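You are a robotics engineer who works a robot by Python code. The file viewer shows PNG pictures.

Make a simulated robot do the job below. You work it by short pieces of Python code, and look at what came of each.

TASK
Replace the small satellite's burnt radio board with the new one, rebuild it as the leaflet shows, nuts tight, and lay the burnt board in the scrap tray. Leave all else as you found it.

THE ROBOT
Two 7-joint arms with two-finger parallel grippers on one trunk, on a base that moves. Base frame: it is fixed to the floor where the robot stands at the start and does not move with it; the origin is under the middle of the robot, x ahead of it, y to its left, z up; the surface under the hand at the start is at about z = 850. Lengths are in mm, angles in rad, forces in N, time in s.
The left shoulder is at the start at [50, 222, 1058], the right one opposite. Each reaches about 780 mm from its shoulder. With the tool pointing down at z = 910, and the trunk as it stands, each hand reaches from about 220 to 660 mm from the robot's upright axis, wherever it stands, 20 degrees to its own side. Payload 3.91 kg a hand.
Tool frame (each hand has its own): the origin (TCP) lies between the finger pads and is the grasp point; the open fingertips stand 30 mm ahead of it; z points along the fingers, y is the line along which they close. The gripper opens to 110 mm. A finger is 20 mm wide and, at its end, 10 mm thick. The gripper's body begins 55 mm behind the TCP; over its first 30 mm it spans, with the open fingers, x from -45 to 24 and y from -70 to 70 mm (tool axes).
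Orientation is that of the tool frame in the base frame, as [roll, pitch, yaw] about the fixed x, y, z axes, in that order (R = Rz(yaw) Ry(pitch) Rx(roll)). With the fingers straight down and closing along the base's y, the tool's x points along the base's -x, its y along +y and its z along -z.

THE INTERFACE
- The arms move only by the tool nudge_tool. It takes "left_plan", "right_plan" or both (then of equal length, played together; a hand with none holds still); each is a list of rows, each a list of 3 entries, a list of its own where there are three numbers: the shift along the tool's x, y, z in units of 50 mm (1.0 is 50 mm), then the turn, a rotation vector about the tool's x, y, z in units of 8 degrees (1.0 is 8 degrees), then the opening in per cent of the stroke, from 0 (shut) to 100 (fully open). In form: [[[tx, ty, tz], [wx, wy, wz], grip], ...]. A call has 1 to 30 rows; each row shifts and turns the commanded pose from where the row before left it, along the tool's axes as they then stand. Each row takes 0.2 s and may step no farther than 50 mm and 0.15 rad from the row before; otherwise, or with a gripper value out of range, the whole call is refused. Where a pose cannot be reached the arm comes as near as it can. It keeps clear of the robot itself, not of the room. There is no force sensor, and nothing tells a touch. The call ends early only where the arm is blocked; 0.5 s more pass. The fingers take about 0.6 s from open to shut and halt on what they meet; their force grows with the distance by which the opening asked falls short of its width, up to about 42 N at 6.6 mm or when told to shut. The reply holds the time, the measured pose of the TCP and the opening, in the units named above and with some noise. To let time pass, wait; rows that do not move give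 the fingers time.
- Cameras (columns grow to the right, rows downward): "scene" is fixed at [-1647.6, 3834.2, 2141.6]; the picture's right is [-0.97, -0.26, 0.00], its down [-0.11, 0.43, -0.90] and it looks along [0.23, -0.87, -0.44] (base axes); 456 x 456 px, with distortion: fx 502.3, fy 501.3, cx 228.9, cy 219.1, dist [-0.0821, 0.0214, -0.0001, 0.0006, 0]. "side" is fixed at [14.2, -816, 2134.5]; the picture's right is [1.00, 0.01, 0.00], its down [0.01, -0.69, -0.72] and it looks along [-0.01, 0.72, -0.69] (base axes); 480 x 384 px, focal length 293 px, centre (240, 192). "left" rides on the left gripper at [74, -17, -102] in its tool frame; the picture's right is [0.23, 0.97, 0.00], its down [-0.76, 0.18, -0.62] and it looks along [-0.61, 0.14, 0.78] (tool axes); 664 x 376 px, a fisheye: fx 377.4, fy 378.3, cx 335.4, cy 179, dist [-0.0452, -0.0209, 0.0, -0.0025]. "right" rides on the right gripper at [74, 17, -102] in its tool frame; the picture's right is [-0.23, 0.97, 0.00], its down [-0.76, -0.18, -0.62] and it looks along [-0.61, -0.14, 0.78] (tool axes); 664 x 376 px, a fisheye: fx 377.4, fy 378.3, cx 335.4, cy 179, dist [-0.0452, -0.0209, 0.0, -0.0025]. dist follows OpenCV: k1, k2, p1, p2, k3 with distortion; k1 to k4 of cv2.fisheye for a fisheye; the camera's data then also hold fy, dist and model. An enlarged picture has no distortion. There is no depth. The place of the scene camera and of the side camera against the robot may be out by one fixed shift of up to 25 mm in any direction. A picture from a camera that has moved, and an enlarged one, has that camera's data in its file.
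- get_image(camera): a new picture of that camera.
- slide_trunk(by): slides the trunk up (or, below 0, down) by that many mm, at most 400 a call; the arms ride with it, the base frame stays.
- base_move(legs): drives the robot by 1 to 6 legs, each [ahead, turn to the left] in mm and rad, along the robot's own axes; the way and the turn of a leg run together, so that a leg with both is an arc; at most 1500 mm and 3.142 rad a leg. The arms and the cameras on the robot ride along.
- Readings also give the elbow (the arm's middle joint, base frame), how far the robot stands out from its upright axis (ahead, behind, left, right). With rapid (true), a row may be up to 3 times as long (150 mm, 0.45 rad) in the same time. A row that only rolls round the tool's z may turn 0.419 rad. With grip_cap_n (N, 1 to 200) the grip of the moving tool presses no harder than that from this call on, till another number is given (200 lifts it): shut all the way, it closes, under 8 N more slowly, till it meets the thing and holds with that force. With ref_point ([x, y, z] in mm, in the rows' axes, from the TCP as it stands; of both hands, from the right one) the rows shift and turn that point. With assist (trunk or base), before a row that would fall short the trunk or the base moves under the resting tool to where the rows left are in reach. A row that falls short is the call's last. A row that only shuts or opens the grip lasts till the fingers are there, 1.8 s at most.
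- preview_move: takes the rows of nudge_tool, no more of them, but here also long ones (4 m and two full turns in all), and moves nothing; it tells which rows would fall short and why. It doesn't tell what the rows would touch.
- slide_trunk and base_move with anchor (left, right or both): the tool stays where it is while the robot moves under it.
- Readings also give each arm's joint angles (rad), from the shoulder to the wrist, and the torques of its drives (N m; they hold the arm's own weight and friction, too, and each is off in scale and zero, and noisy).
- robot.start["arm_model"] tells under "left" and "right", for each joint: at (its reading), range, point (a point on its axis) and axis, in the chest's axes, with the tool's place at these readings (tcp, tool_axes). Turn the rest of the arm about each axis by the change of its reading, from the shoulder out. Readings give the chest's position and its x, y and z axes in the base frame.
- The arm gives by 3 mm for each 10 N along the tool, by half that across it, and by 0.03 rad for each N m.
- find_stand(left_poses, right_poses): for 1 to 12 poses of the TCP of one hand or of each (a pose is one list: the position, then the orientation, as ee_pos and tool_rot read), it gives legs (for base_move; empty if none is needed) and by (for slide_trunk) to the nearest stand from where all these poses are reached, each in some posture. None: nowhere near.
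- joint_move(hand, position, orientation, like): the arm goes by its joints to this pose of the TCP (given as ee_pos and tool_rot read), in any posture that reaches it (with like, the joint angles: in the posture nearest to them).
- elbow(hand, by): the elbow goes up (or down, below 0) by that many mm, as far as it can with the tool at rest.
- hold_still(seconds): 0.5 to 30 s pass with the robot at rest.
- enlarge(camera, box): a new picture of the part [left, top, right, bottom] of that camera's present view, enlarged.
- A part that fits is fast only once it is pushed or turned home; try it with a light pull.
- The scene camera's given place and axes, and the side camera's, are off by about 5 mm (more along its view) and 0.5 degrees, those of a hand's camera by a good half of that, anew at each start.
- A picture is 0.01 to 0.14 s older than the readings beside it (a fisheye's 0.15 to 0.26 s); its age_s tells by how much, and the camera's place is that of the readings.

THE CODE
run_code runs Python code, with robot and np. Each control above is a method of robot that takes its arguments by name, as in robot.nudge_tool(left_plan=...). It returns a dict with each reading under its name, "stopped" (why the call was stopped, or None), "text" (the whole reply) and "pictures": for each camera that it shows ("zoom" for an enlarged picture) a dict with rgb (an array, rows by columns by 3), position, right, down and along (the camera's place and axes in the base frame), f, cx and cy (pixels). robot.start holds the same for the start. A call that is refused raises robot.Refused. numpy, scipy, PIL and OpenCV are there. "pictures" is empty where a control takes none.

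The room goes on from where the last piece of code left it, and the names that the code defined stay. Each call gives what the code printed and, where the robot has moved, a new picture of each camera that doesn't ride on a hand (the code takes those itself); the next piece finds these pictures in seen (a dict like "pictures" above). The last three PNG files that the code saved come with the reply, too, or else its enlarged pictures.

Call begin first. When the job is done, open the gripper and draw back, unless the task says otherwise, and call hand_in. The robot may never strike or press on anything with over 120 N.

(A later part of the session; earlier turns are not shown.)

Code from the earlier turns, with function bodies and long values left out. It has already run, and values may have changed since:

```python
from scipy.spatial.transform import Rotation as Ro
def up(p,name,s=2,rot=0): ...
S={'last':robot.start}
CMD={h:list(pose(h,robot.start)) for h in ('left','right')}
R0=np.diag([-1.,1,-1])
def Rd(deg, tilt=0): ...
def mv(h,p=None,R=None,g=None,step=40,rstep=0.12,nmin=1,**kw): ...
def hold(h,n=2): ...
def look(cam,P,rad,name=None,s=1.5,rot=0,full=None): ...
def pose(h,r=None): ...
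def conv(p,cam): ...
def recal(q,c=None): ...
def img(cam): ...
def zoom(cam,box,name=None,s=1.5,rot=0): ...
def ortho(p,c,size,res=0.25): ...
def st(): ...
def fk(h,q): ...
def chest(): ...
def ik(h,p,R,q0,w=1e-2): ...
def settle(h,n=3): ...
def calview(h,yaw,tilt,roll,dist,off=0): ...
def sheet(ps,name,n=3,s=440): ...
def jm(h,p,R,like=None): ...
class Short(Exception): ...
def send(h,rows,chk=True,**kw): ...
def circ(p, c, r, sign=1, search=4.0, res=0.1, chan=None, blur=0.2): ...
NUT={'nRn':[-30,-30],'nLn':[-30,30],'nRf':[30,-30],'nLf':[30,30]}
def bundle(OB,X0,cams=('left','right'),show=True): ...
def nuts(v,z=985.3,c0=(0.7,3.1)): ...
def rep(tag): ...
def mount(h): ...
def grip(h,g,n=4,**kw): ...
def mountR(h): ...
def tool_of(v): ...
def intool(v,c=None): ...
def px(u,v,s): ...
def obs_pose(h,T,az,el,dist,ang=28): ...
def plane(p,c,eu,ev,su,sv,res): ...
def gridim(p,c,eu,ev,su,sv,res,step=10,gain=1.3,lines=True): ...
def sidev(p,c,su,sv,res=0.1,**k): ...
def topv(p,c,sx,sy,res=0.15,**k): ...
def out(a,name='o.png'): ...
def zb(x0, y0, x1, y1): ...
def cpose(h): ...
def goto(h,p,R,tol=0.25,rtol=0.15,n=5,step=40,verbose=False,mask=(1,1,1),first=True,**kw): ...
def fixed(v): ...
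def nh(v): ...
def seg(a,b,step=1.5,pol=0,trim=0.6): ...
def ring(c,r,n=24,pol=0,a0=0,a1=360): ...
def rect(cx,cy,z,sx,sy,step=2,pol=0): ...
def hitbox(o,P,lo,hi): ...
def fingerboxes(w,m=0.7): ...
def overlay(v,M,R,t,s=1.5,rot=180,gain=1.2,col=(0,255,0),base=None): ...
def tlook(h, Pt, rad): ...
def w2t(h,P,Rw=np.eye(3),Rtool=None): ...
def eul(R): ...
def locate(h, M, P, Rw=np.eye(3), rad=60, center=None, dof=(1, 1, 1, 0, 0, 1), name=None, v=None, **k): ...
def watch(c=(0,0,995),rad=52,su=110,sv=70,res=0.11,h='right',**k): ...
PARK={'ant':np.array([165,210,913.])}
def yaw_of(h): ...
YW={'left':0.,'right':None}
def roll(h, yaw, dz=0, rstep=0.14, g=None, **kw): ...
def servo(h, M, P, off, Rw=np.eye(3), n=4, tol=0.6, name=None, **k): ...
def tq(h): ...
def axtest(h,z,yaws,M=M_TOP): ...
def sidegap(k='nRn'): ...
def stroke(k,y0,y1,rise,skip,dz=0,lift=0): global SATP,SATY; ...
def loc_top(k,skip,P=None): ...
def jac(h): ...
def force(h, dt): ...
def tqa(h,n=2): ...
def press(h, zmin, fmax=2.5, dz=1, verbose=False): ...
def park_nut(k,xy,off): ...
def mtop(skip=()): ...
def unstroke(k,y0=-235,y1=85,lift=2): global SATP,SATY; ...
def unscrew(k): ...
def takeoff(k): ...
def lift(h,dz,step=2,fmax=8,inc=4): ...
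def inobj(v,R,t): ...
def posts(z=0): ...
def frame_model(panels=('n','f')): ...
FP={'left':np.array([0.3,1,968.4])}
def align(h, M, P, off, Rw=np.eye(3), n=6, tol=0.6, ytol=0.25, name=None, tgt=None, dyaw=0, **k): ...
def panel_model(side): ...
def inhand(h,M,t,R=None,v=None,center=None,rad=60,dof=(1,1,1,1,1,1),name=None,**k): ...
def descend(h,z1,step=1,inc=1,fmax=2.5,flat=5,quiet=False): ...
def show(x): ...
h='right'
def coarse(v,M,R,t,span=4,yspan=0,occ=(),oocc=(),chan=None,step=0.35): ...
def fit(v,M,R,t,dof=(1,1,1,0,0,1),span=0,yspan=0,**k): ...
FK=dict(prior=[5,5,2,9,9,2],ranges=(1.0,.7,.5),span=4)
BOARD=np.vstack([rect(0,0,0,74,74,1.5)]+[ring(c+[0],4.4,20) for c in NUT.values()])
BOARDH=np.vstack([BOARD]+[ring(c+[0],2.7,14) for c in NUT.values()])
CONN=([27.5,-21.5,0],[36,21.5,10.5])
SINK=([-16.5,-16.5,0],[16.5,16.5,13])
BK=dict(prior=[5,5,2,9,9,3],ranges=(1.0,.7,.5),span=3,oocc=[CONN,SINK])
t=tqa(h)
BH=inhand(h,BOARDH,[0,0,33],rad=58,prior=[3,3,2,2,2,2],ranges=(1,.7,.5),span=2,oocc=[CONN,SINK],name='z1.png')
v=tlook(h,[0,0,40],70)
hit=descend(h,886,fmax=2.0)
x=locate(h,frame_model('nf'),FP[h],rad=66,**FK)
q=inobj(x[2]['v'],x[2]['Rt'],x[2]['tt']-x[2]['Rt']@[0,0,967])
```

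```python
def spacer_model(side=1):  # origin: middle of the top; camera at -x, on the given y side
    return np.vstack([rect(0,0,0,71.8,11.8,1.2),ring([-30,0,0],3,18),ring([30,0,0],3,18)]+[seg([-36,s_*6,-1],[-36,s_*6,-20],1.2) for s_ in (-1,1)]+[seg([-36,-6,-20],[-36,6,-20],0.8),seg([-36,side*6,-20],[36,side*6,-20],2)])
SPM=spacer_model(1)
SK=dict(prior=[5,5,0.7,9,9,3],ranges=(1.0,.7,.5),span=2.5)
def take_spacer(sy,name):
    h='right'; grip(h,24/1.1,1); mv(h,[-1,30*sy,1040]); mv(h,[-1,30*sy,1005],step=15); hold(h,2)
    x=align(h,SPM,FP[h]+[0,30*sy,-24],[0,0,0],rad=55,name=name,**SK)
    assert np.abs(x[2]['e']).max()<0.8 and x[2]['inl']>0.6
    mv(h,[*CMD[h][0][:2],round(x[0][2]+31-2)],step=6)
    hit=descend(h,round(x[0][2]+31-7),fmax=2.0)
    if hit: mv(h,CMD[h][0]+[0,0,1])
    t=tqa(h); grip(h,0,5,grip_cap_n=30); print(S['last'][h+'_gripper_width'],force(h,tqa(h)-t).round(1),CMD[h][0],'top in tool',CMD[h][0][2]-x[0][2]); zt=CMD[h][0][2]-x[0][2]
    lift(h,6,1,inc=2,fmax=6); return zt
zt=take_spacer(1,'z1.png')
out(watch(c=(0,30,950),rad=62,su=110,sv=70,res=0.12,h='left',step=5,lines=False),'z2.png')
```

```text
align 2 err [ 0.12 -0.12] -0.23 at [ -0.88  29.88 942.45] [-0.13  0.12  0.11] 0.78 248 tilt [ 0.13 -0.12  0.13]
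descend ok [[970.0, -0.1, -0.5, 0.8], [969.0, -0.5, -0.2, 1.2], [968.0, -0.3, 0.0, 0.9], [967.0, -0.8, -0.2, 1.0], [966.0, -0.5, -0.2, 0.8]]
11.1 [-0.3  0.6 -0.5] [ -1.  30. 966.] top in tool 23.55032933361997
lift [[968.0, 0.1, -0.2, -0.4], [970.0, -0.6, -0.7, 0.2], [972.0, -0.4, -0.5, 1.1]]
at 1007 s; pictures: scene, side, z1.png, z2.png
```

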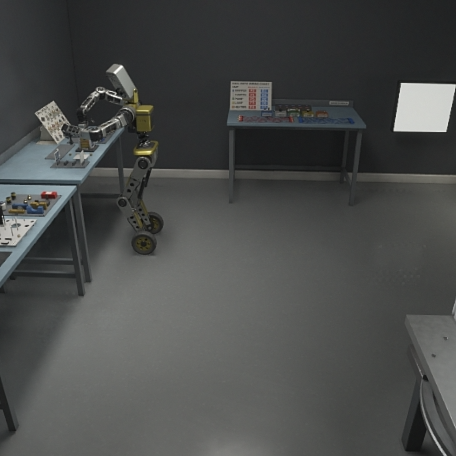

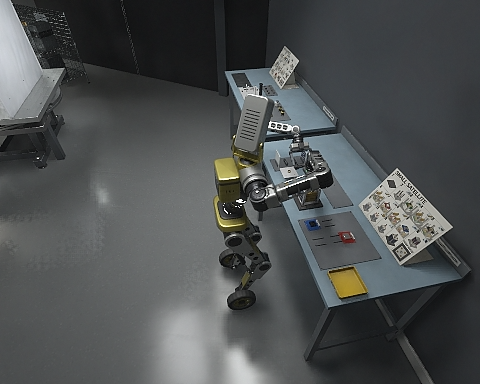

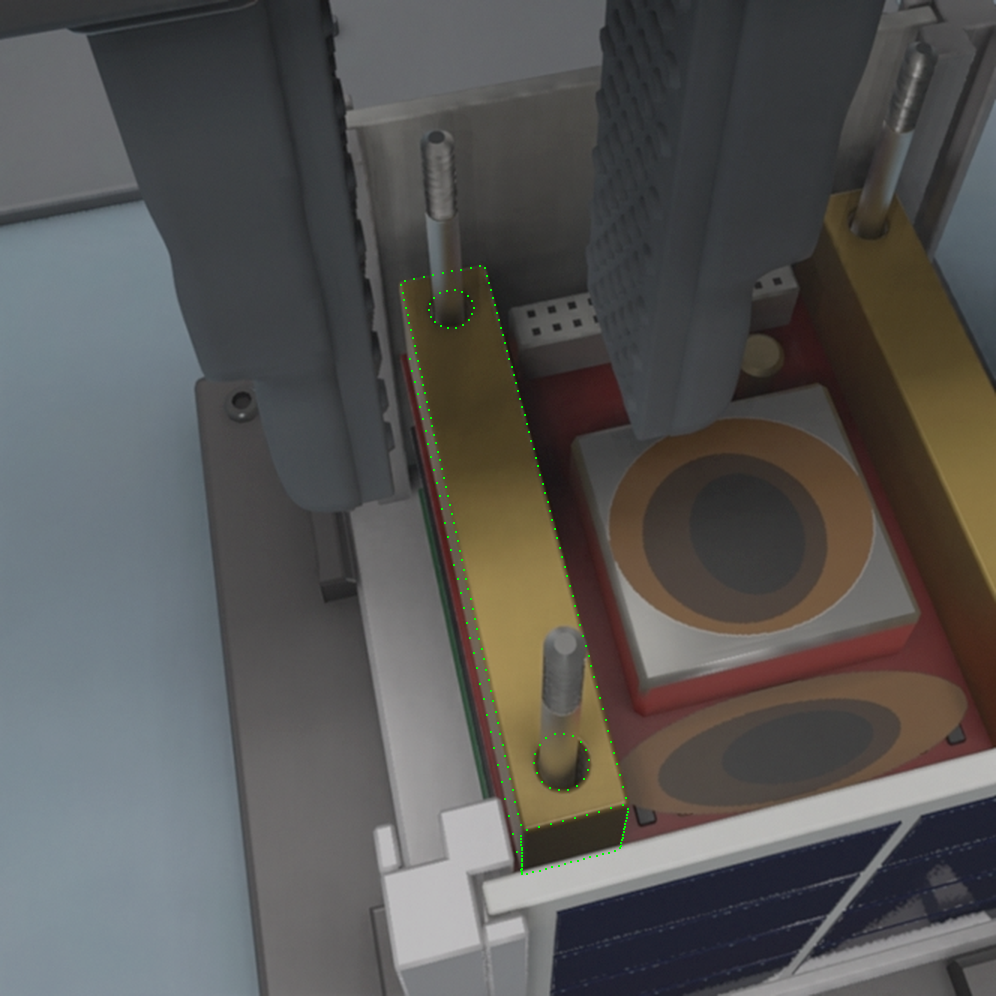

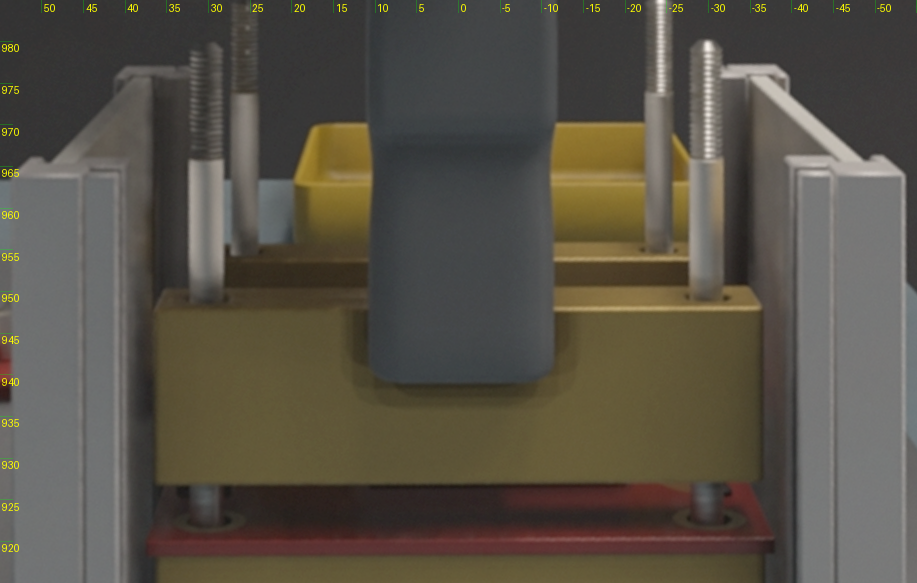

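```python
def park_spacer(key,xy,zt,name):
    h='right'; lift(h,58,2,inc=6,fmax=5); hold(h,1)
    ih=inhand(h,SPM,[0,0,zt],rad=48,prior=[3,1,.5,1,1,1],ranges=(1,.7,.5),span=2,name=name)
    mv(h,CMD[h][0]+[0,0,30],step=15); mv(h,[xy[0],xy[1],CMD[h][0][2]]); mv(h,[xy[0],xy[1],915]); mv(h,[xy[0],xy[1],904],step=4)
    hit=descend(h,892,fmax=2.2,quiet=True); assert hit; PARK[key]=CMD[h][0].copy()
    grip(h,26/1.1,4); mv(h,CMD[h][0]+[0,0,25],step=8); hold(h,1)
    x=locate(h,SPM,PARK[key]-[0,0,zt-0.5],rad=50,**SK); show(x); PARK[key+'P']=x[0]; mv(h,[xy[0],xy[1],1040]); return overlay(x[2]['v'],SPM,x[2]['Rt'],x[2]['tt'],1)
a=park_spacer('sl',(130,-178),zt,'z1.png')
zt=take_spacer(-1,None)
b=park_spacer('sr',(130,-238),zt,None)
out(np.hstack([a,b]),'z2.png')
```

```text
lift [[978.0, -0.6, 0.1, -0.2], [984.0, -0.8, 0.1, 0.2], [990.0, -0.4, -0.3, -0.9], [996.0, -0.6, 0.2, 0.0], [1002.0, -1.3, -0.1, 0.3], [1008.0, -0.5, 0.4, 0.1], [1014.0, -0.3, -0.2, -0.9], [1020.0, -0.8, 0.5, -1.1], [1026.0, -0.6, -0.3, 0.5], [1030.0, -1.2, 0.9, -0.4]]
in hand [ 0.13  0.08 23.73] [ 0.07  0.24 -0.03] {'n': 159, 'inl': 0.84, 'med': 0.095, 'cov': 0.84}
descend HIT [[903.0, 0.2, -0.5, 0.8], [902.0, 0.2, -0.1, -0.1], [901.0, -0.2, -0.3, -0.0], [900.0, 0.2, 0.2, -0.4], [899.0, 0.0, 0.4, 0.5], [898.0, -0.2, -0.5, 2.3]]
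[ 129.73 -177.84  875.32] [-0.21  0.12  0.37] {'n': 253, 'inl': 0.87, 'med': 0.093, 'cov': 0.87, 'tilt': array([ 0.21, -0.12,  0.1 ])}
align 2 err [ 0.13 -0.02] 0.12 at [ -0.87 -30.02 942.02] [-0.06  0.04  0.46] 0.81 248 tilt [ 0.06 -0.04  0.15]
descend ok [[970.0, -0.1, -0.6, 1.4], [969.0, 0.2, -0.3, 0.7], [968.0, 0.3, -0.6, 1.2], [967.0, 0.6, -0.0, 1.2], [966.0, -0.1, -1.0, 1.3]]
10.7 [ 0.6 -0.2 -1. ] [ -1. -30. 966.] top in tool 23.981048166806204
lift [[968.0, -0.3, 0.4, 0.2], [970.0, -0.9, 0.1, 0.1], [972.0, -0.2, -0.4, 0.0]]
lift [[978.0, 0.4, 0.0, 0.2], [984.0, 0.2, 0.2, 0.1], [990.0, 0.0, 0.2, 0.2], [996.0, 0.4, 0.5, 0.4], [1002.0, 0.1, 0.7, -0.1], [1008.0, 0.5, 0.3, -0.2], [1014.0, -0.1, -0.3, 0.7], [1020.0, -0.2, 0.0, -0.6], [1026.0, -0.3, -0.1, -0.1], [1030.0, -0.3, 0.1, 0.7]]
in hand [-0.52 -0.07 23.98] [ 0.45  0.29 -0.04] {'n': 157, 'inl': 0.83, 'med': 0.059, 'cov': 0.83}
descend HIT [[902.0, 0.1, 0.3, -0.6], [901.0, -0.2, 0.3, -0.6], [900.0, -0.5, 0.1, -0.1], [899.0, -0.3, 0.2, 0.4], [898.0, -0.3, 0.4, 1.0], [897.0, -0.4, -0.5, 4.7]]
[ 130.73 -237.81  874.15] [0.02 0.18 0.35] {'n': 251, 'inl': 0.86, 'med': 0.122, 'cov': 0.86, 'tilt': array([-0.02, -0.18,  0.07])}
at 1080 s; pictures: scene, side, z1.png, z2.png
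```

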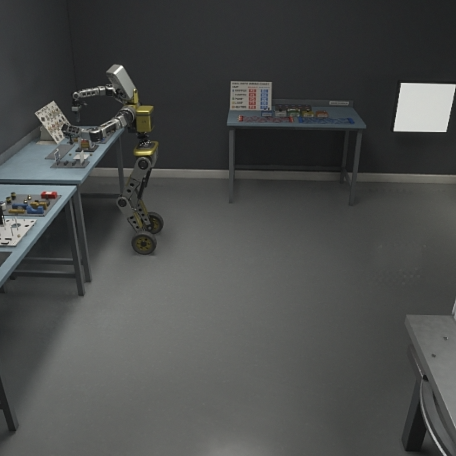

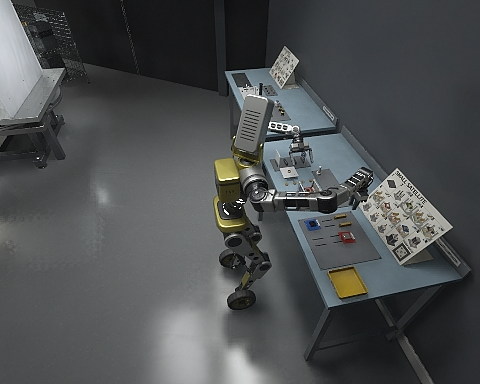

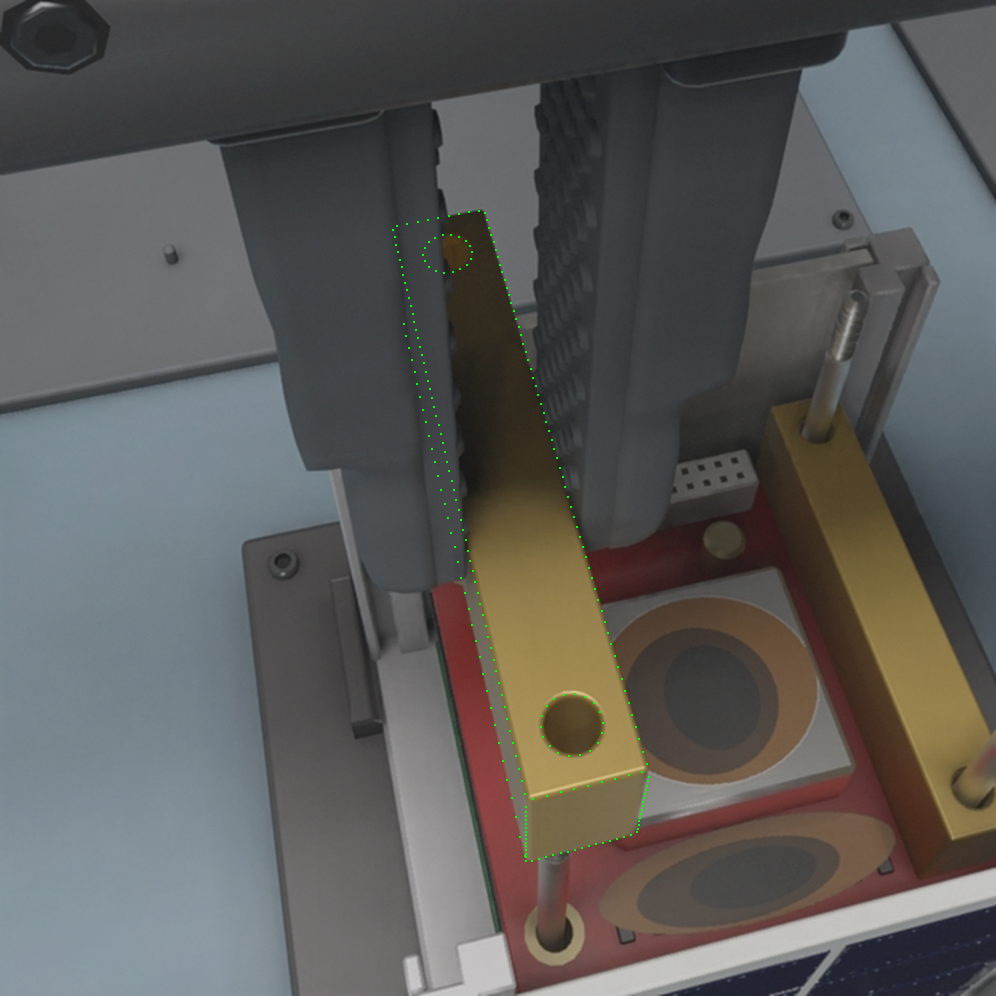

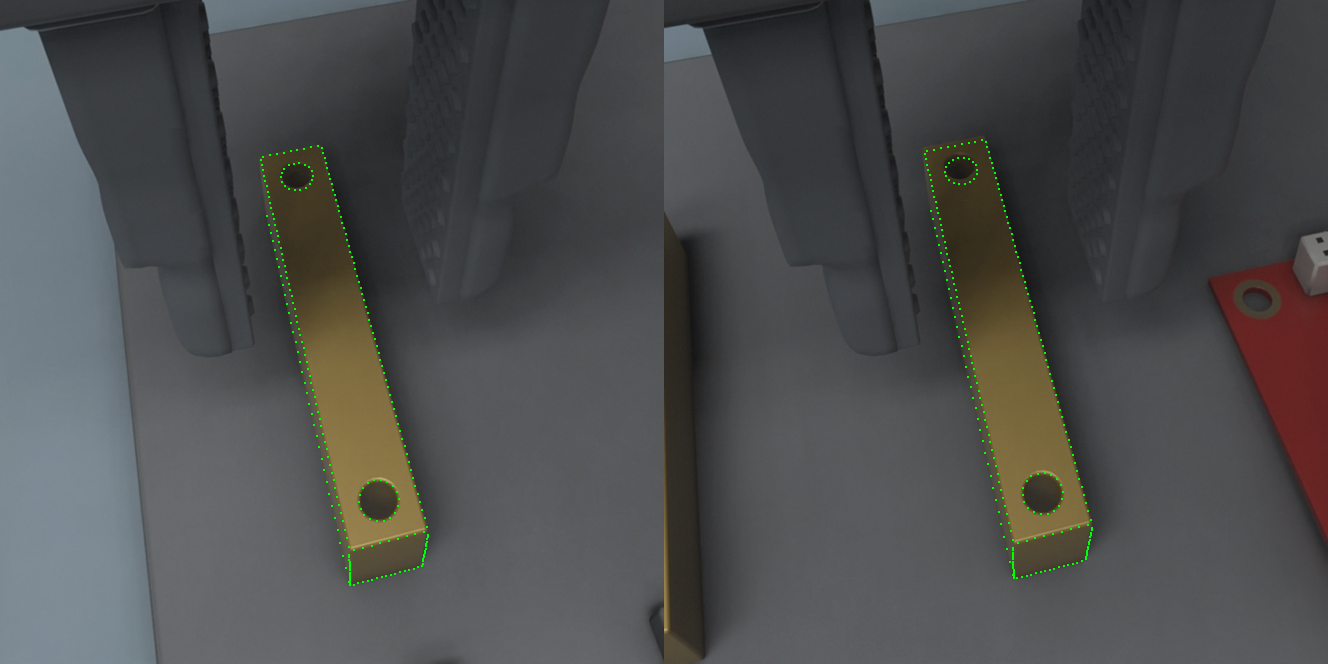

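```python
SHIELD=([-22.5,-18.5,0],[12.5,18.5,12.5])
RK=dict(prior=[5,5,2,9,9,3],ranges=(1.0,.7,.5),span=3,oocc=[CONN,SHIELD])
grip(h,48/1.1,1); mv(h,[-1,0,1040]); mv(h,[-1,0,1000],step=15); hold(h,2)
x=align(h,BOARD,FP[h]-[0,0,44],[0,0,0],rad=55,name='z1.png',**{**RK,'oocc':[CONN,SHIELD,([-50,-50,-50],[-44,50,44])]})
assert np.abs(x[2]['e']).max()<0.8 and x[2]['inl']>0.6
t=tqa(h); mv(h,[*CMD[h][0][:2],round(x[0][2]+2+31)],step=6); print(force(h,tqa(h)-t).round(1)); t=tqa(h)
grip(h,0,5,grip_cap_n=25); print(S['last'][h+'_gripper_width'],force(h,tqa(h)-t).round(1),CMD[h][0]); REDZ=x[0][2]
lift(h,6,1,inc=2,fmax=6); lift(h,60,2,inc=6,fmax=5); hold(h,1)
BH=inhand(h,BOARDH,[0,0,33],rad=58,prior=[3,3,2,2,2,2],ranges=(1,.7,.5),span=2,oocc=[CONN,SHIELD])
out(watch(c=(0,30,950),rad=72,su=110,sv=110,res=0.14,h='left',step=5,lines=False),'z2.png')
```

```text
align 0 err [ 0.39 -0.48] -0.09 at [ -0.61  -0.48 922.39] [-0.03  0.12  0.25] 0.95 118 tilt [ 0.03 -0.12  0.2 ]
[ 0.2 -0.1  0.7]
34.7 [-0.2 -0.5  0.1] [ -1.   0. 955.]
lift [[957.0, 0.4, 0.7, -0.3], [959.0, 0.3, 0.1, 0.8], [961.0, 0.0, 0.6, 0.4]]
lift [[967.0, -0.3, -0.4, 0.7], [973.0, -0.1, -0.5, -0.1], [979.0, 0.3, 0.2, -0.2], [985.0, 0.1, 0.1, 0.1], [991.0, -0.5, -0.2, 0.2], [997.0, -0.3, 0.1, 0.9], [1003.0, -0.2, 0.2, 0.3], [1009.0, -0.2, -0.6, 0.7], [1015.0, -0.4, 0.3, 0.1], [1021.0, 0.2, 0.1, -0.4]]
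in hand [-0.39  0.04 33.56] [0.35 0.32 0.04] {'n': 166, 'inl': 0.96, 'med': 0.035, 'cov': 0.95}
at 1107 s; pictures: scene, side, z1.png, z2.png
```

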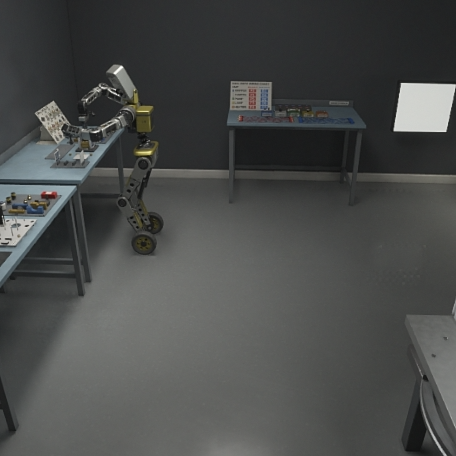

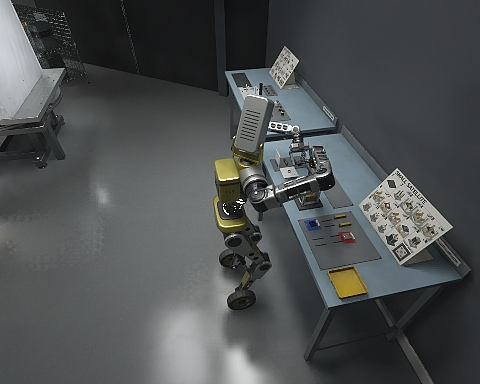

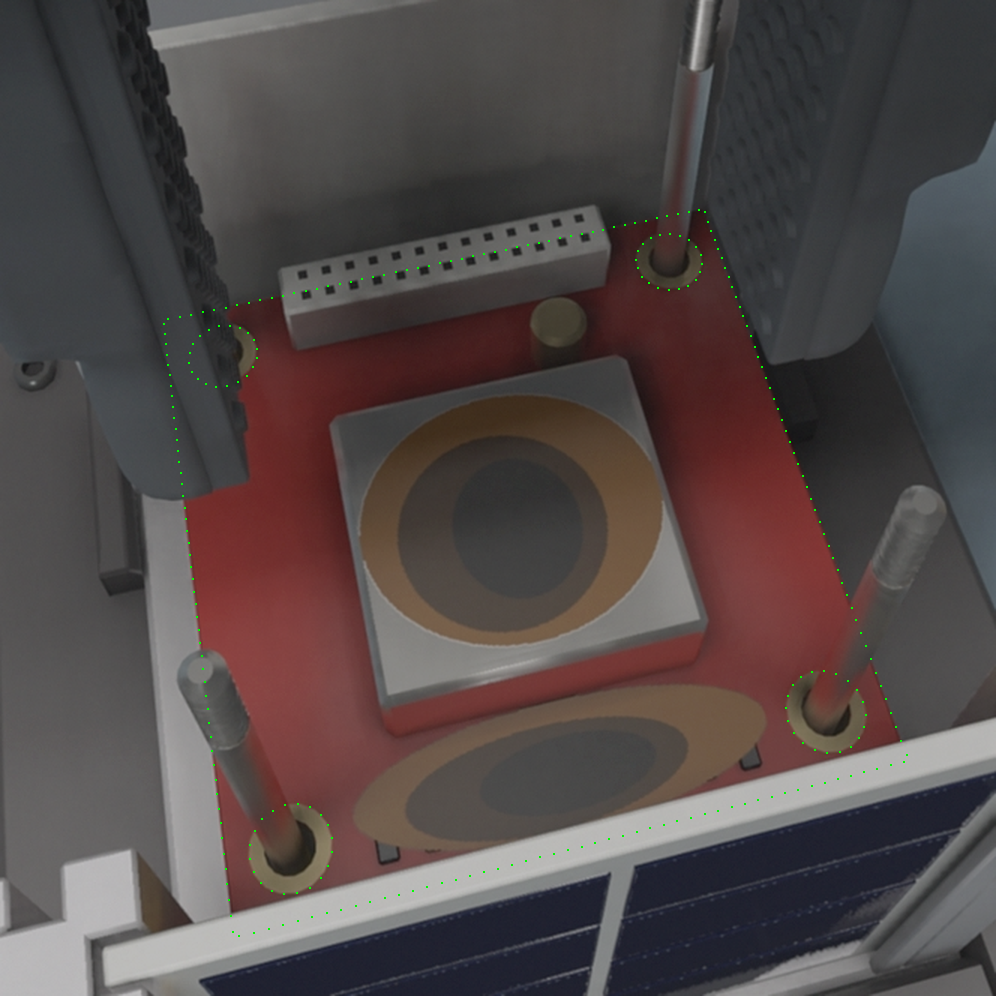

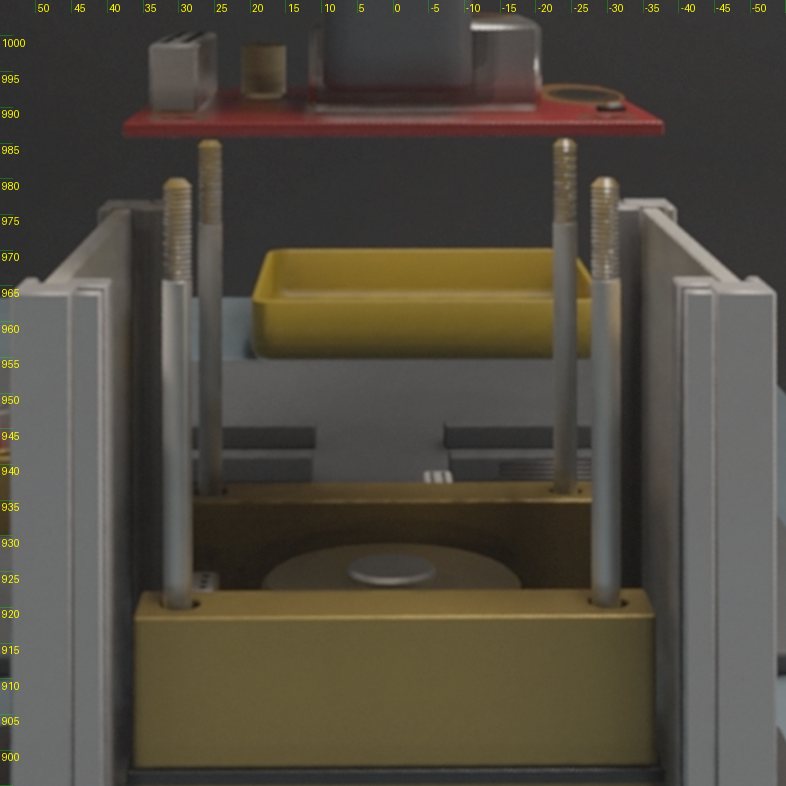

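```python
mv(h,[-1,0,1050],step=10); mv(h,[-30,-430,1060]); hold(h,2)
v=look(h,[-10,-564,860],120); out(topv(v,[-10,-564,875],220,220,0.3,step=20),'z1.png')
z=zoom('side',[322,262,372,302],'z2.png',1.5); st()
```

```text
left [  17.3  192.6 1013. ] rpy [  0.15 -54.95 -90.11] w 110.0 q [1.24, 1.16, -1.27, 1.74, 2.31, -1.13, -1.2] el [-237.  484. 1116.]
right [ -30.5 -430.8 1059.9] rpy [ 0.03 -0.17  0.49] w 34.7 q [2.19, 1.38, -1.97, 1.75, 1.72, -1.76, 0.36] el [-303. -515. 1193.]
t 1111.2 chest [-418.4   -3.1 1155.7] [-396.0, 87.0]
at 1111 s; pictures: scene, side, z1.png, z2.png
```

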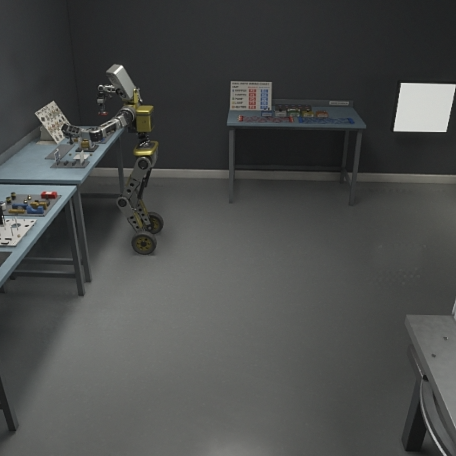

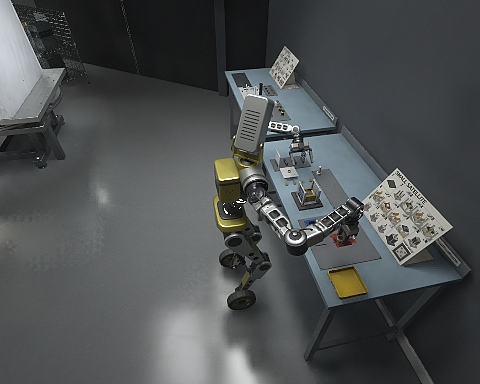

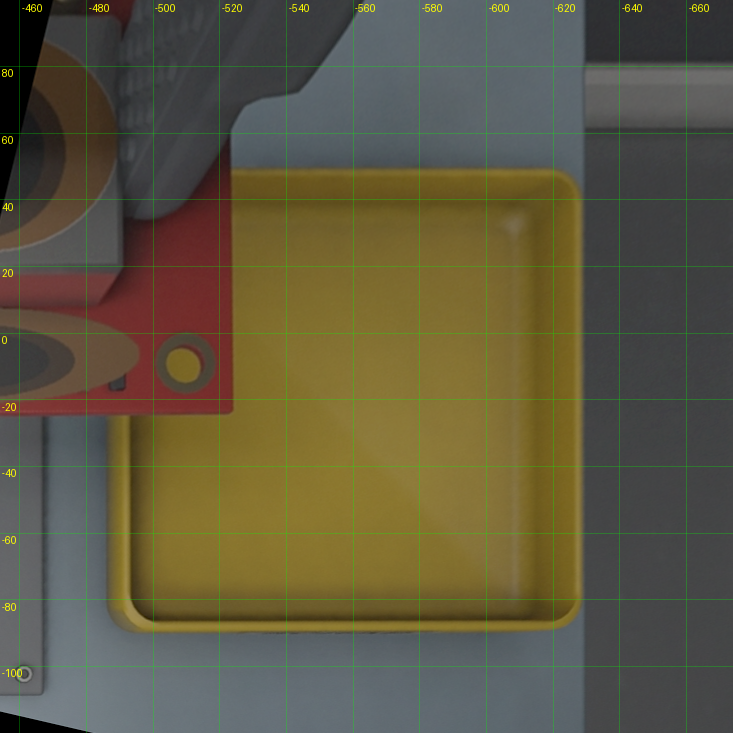

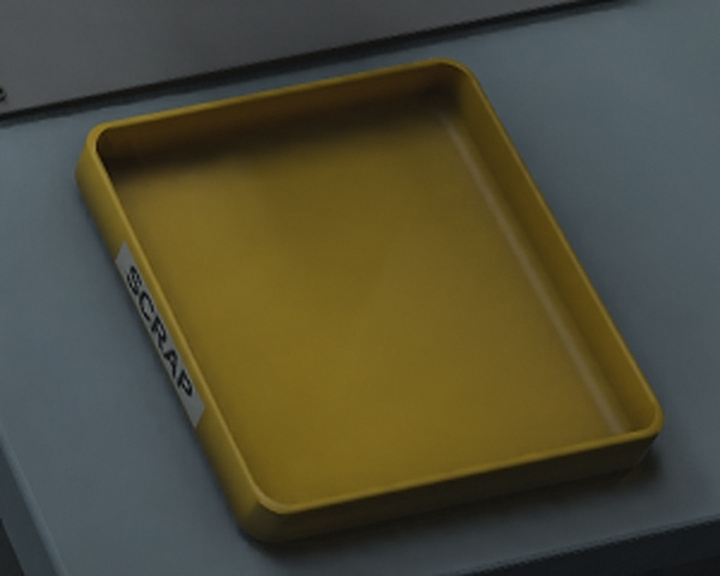

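```python
mv(h,[-20,-560,1000]); mv(h,[-20,-560,920],step=20); t=tqa(h); mv(h,[-20,-560,897],step=5); print(force(h,tqa(h)-t).round(1))
hit=descend(h,882,fmax=2.2,quiet=True); assert hit
grip(h,50/1.1,4); mv(h,CMD[h][0]+[0,0,30],step=10); mv(h,[-30,-560,1000]); grip(h,100,3); hold(h,1)
a=look(h,[-20,-560,860],95)
mv(h,[95,-322,1000]); mv(h,[95,-322,950],step=20); hold(h,2)
x=locate(h,BOARDH,[107,-319.5,860],Ro.from_euler('y',4,degrees=True).as_matrix(),rad=55,dof=(1,1,1,1,1,1),prior=[8,8,4,3,3,3],ranges=(1.5,1,.7,.5),span=5,yspan=3,oocc=[CONN,SHIELD],name='z2.png'); show(x); up(a,'z1.png',1.0,180); NEWX=x
```

```text
[ 0.2 -0.2  0.7]
descend HIT [[891.0, -0.5, -0.4, 0.4], [890.0, -0.0, 0.1, 0.1], [889.0, -0.2, -0.2, -0.0], [888.0, -0.1, 0.2, 0.8], [887.0, 0.3, 0.2, 1.7], [886.0, -0.6, -1.1, 4.2]]
[ 100.13 -317.72  862.25] [ 0.2   7.75 -0.08] {'n': 302, 'inl': 1.0, 'med': 0.031, 'cov': 1.0, 'tilt': array([-0.03, -0.14,  0.14])}
at 1134 s; pictures: scene, side, z2.png, z1.png
```

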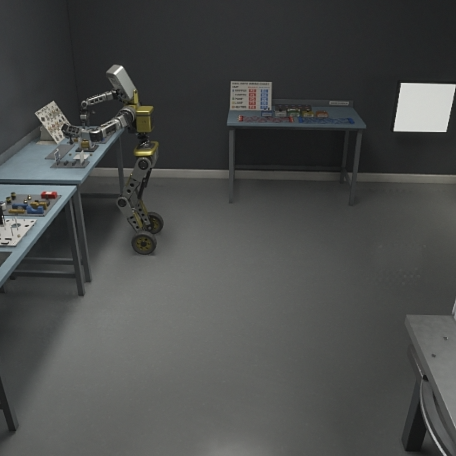

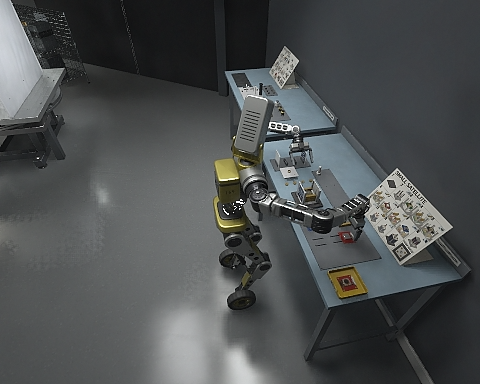

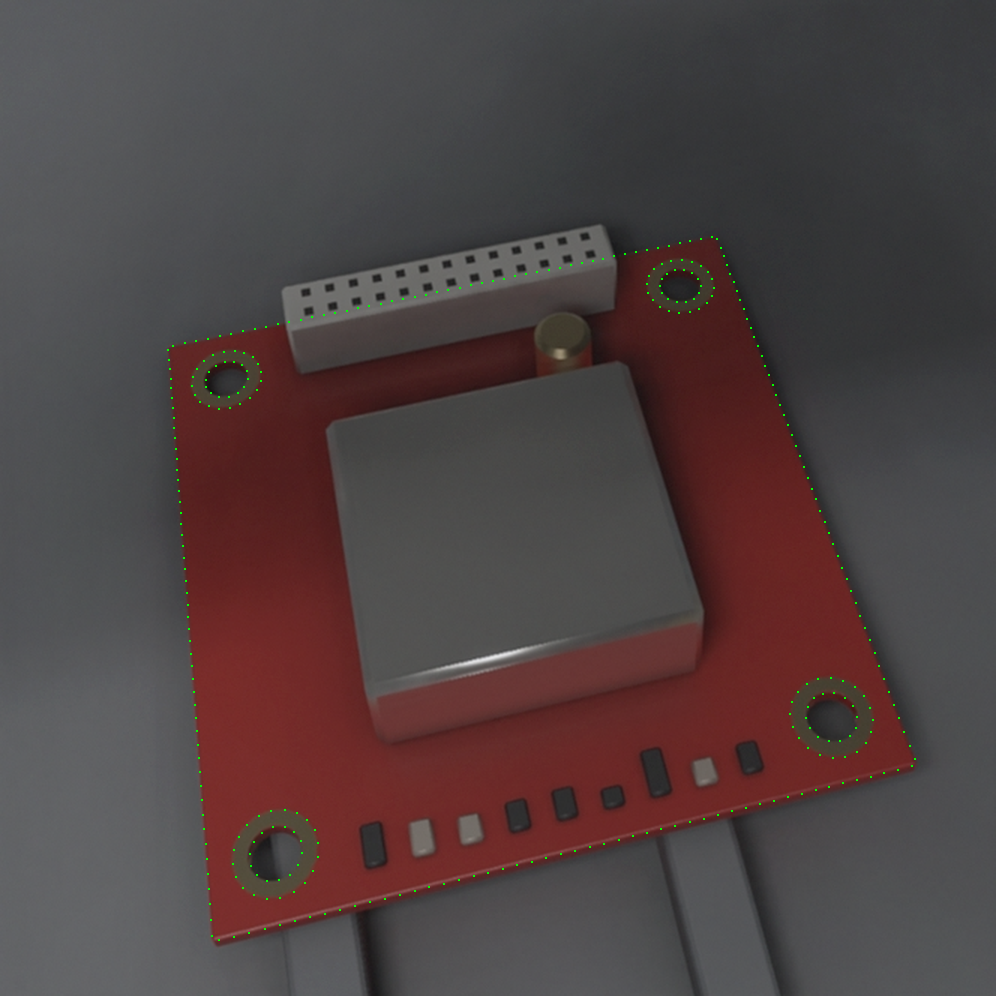

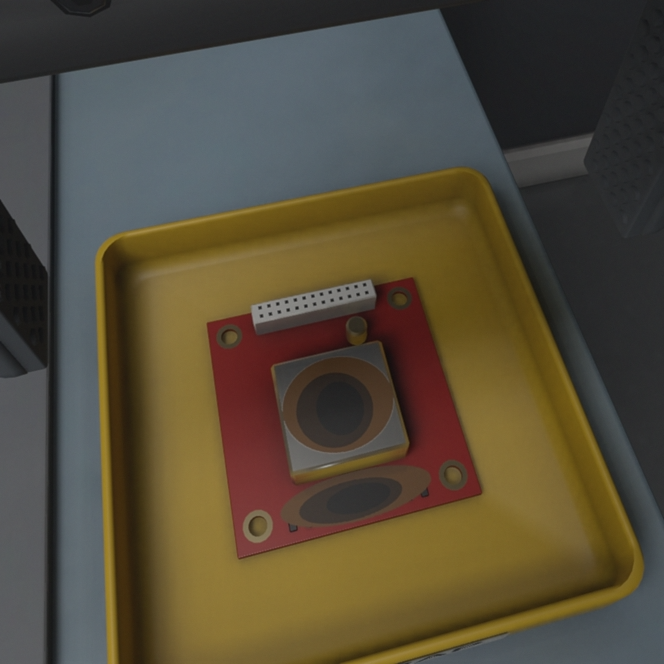

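```python
Rb=Ro.from_euler('y',7.75,degrees=True).as_matrix(); Rt=Rb@Rd(0.35); nrm=Rb[:,2]
grip(h,50/1.1,1); mv(h,NEWX[0]+nrm*(33+30),Rt,step=10,rstep=0.05); hold(h,2)
NK=dict(rad=55,dof=(1,1,1,1,1,1),prior=[8,8,4,3,3,3],ranges=(1,.7,.5),span=3,oocc=[CONN,SHIELD])
for i in range(4):
    x=locate(h,BOARDH,NEWX[0],NEWX[1],**NK); t=x[2]['tt']; rel=eul(R0.T@x[2]['Rt']); print(t.round(2),rel,x[2]['inl'])
    if np.abs(t[:2]).max()<0.6 and np.abs(rel).max()<0.4: break
    Rn=CMD[h][1]@x[2]['Rt']@R0.T if np.abs(rel).max()>0.4 else CMD[h][1]
    mv(h,CMD[h][0]+CMD[h][1]@np.r_[np.round(t[:2]),0],Rn); hold(h,2)
assert np.abs(t[:2]).max()<1.0
t0_=tqa(h); mv(h,CMD[h][0]+CMD[h][1]@[0,0,round(t[2]-33)],step=5); print(force(h,tqa(h)-t0_).round(1))
x=locate(h,BOARDH,NEWX[0],NEWX[1],name='z1.png',**NK); print(x[2]['tt'].round(2),eul(R0.T@x[2]['Rt']),x[2]['inl'])
```

```text
[-0.38  0.42 63.22] [ 0.3   0.07 -0.41] 0.96
[-0.36  0.1  63.25] [-0.24  0.07  0.05] 0.96
[ 0.5  0.7 -1. ]
[-0.25  0.03 33.48] [-0.31  0.01 -0.01] 0.95
at 1141 s; pictures: scene, side, z1.png
```

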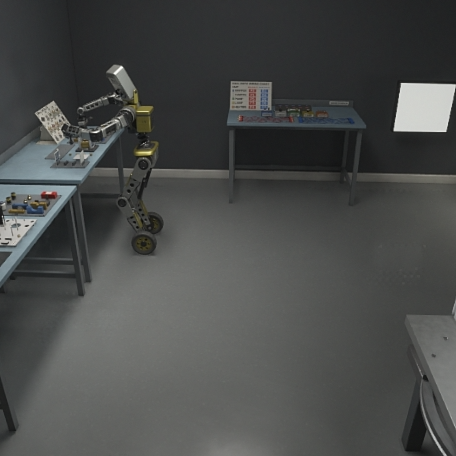

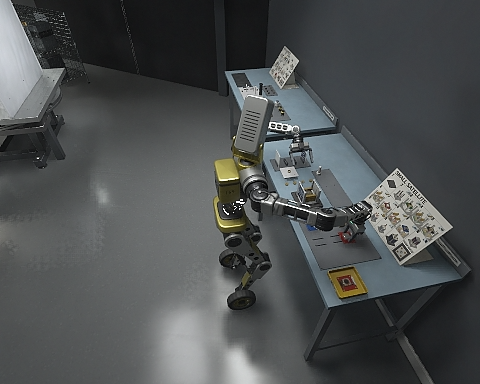

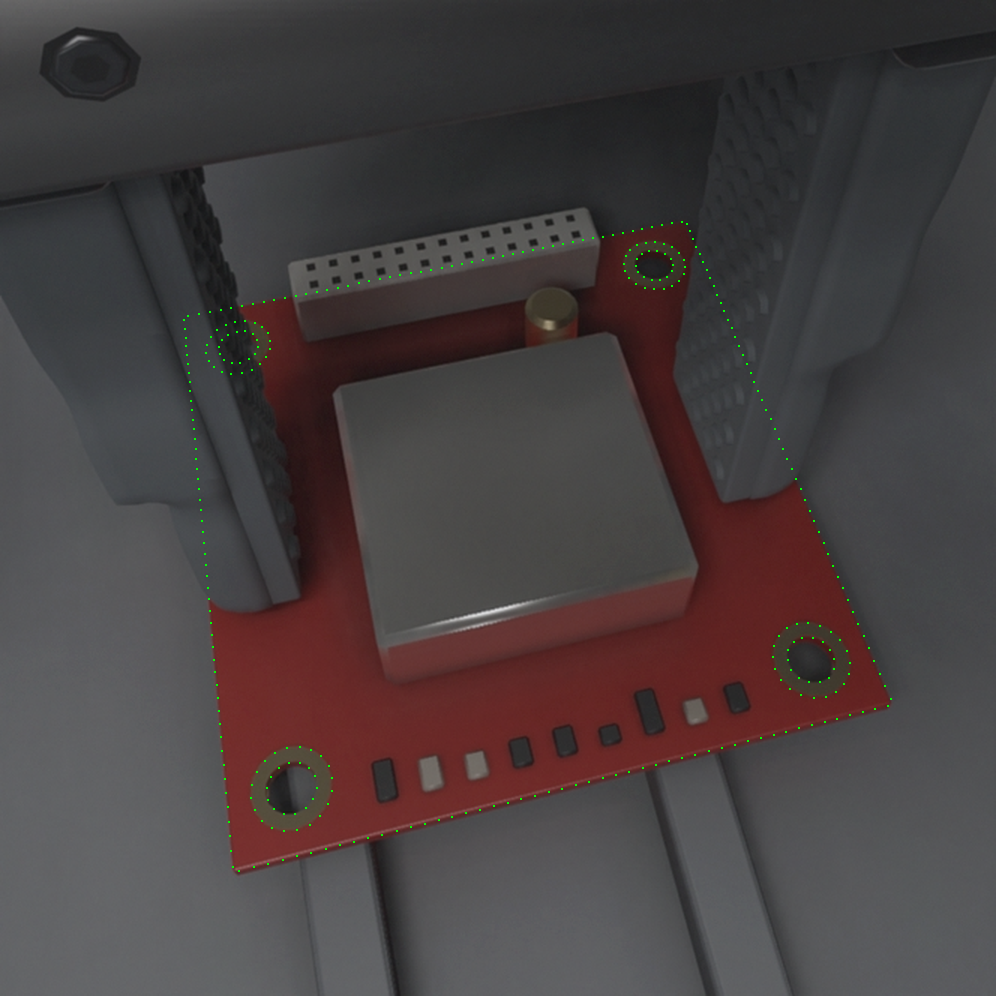

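```python
grip(h,0,5,grip_cap_n=25); print(S['last'][h+'_gripper_width'])
mv(h,CMD[h][0]+[0,0,10],step=2); mv(h,[104,-318,1050],step=20); mv(h,None,Rd(0.3),rstep=0.05); YW[h]=0.3
mv(h,[-1,0,1050]); mv(h,[-1,0,1021],step=10); hold(h,2)
BH=inhand(h,BOARDH,[0,0,33.3],rad=58,prior=[3,3,2,2,2,2],ranges=(1,.7,.5),span=2,oocc=[CONN,SHIELD])
def over_rods(h,PHx,occ,off=(0,0,0),name=None,panels='nf',center=None,rad=75,tol=0.52):
    dy=eul(R0.T@PHx[0])[2]
    x=align(h,frame_model(panels),FP[h],off,tgt=PHx[1],dyaw=-dy,rad=rad,center=center,occ=occ,name=name,tol=tol,**FK); FP[h]=x[0]; return x
x=over_rods(h,BH,[([-38,-38,32],[38,38,36])],name='z1.png')
out(watch(c=(0,30,980),rad=58,su=100,sv=40,res=0.1,h='left',step=5,lines=False),'z2.png'); print(CMD[h][0])
```

```text
35.0
in hand [-0.16  0.01 33.67] [0.15 0.37 0.13] {'n': 168, 'inl': 0.95, 'med': 0.036, 'cov': 0.94}
align 1 err [0.19 0.33] -0.13 at [ -0.65   0.34 966.23] [-0.06 -0.17 -0.31] 0.98 96 tilt [0.06 0.17 0.44]
[  -1.    0. 1021.]
at 1152 s; pictures: scene, side, z1.png, z2.png
```

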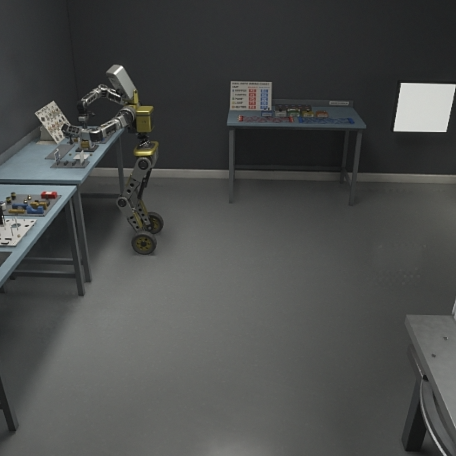

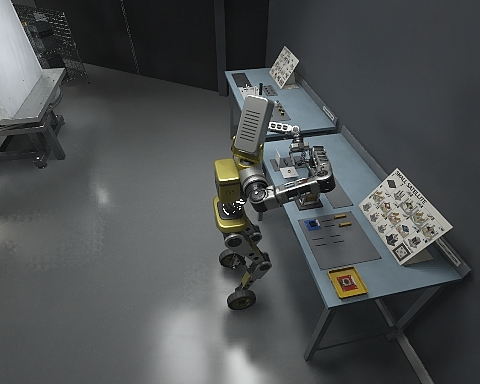

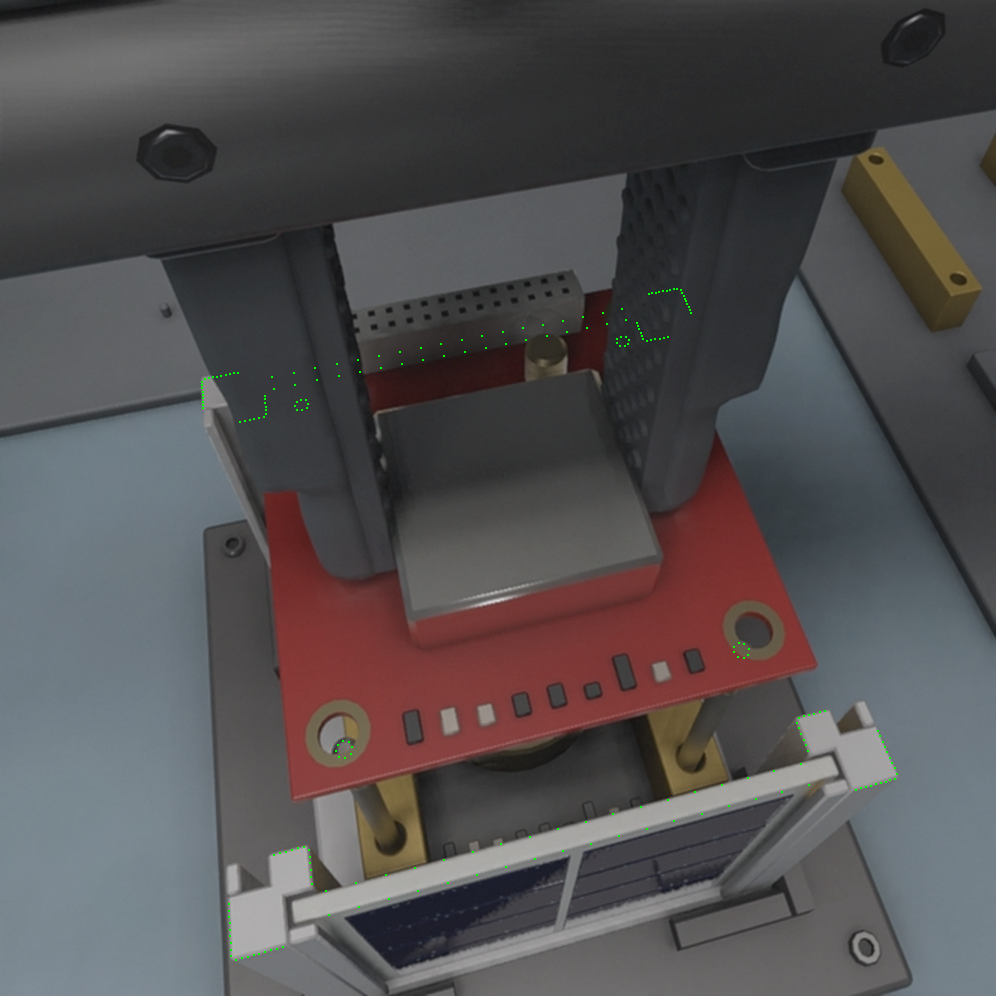

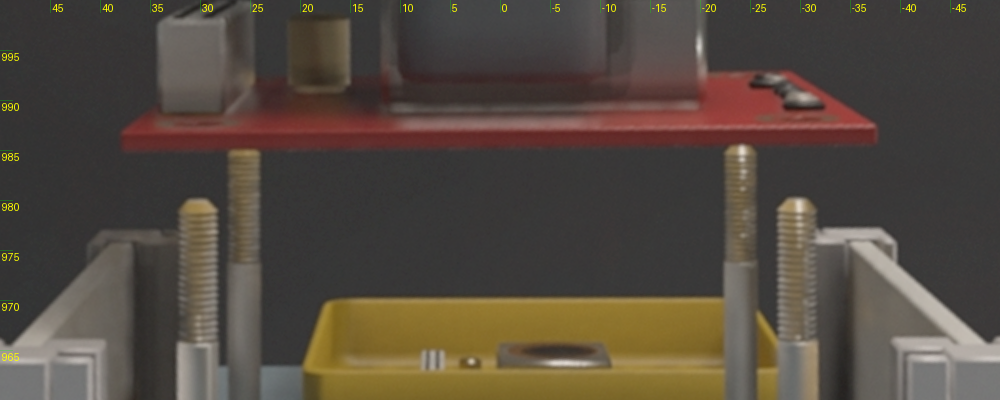

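```python
hit=descend(h,1009,fmax=2.5)
if not hit: hit=descend(h,961,inc=3,step=2,fmax=3)
if not hit: hit=descend(h,952,fmax=3)
print(CMD[h][0])
out(watch(c=(0,30,935),rad=58,su=100,sv=50,res=0.1,h='left',step=5,lines=False),'z2.png')
```

```text
descend ok [[1020.0, 0.2, -0.2, -0.3], [1019.0, 0.4, -0.2, -0.2], [1018.0, 0.2, -0.0, -0.8], [1017.0, 0.3, 0.3, 0.2], [1016.0, 0.4, -0.4, -0.5], [1015.0, 0.3, -0.6, 0.5], [1014.0, 0.0, -0.5, -0.8], [1013.0, 0.6, -0.5, 0.1], [1012.0, 0.4, -0.1, -0.4], [1011.0, 0.7, -0.4, -0.0], [1010.0, 0.4, -0.3, 0.7], [1009.0, -0.0, -0.6, -0.5]]
descend ok [[1006.0, 0.4, 0.5, 0.3], [1003.0, 0.2, 0.4, 0.8], [1000.0, 0.1, 0.1, 0.5], [997.0, -0.1, 0.0, -0.4], [994.0, 0.2, 0.3, -1.1], [991.0, 0.2, 0.2, -0.0], [988.0, 0.7, 0.3, -0.2], [985.0, 0.6, 0.1, 0.2], [982.0, 0.2, 0.2, 0.3], [979.0, 0.0, -0.2, 1.2], [976.0, 0.4, 0.8, -0.9], [973.0, 0.2, 0.2, -0.5], [970.0, 0.7, 0.3, -0.6], [967.0, 0.5, -0.0, -0.5], [964.0, 0.2, 0.3, -0.1], [961.0, 0.7, 0.3, -0.3]]
descend HIT [[960.0, 0.4, -0.5, 0.5], [959.0, 0.1, -0.1, 0.3], [958.0, 0.2, 0.2, 0.7], [957.0, 0.3, -0.3, 1.4], [956.0, 0.4, 0.2, -0.2], [955.0, -0.2, -0.1, 1.8], [954.0, 0.0, 0.0, 3.8]]
[ -1.   0. 954.]
at 1184 s; pictures: scene, side, z2.png
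```

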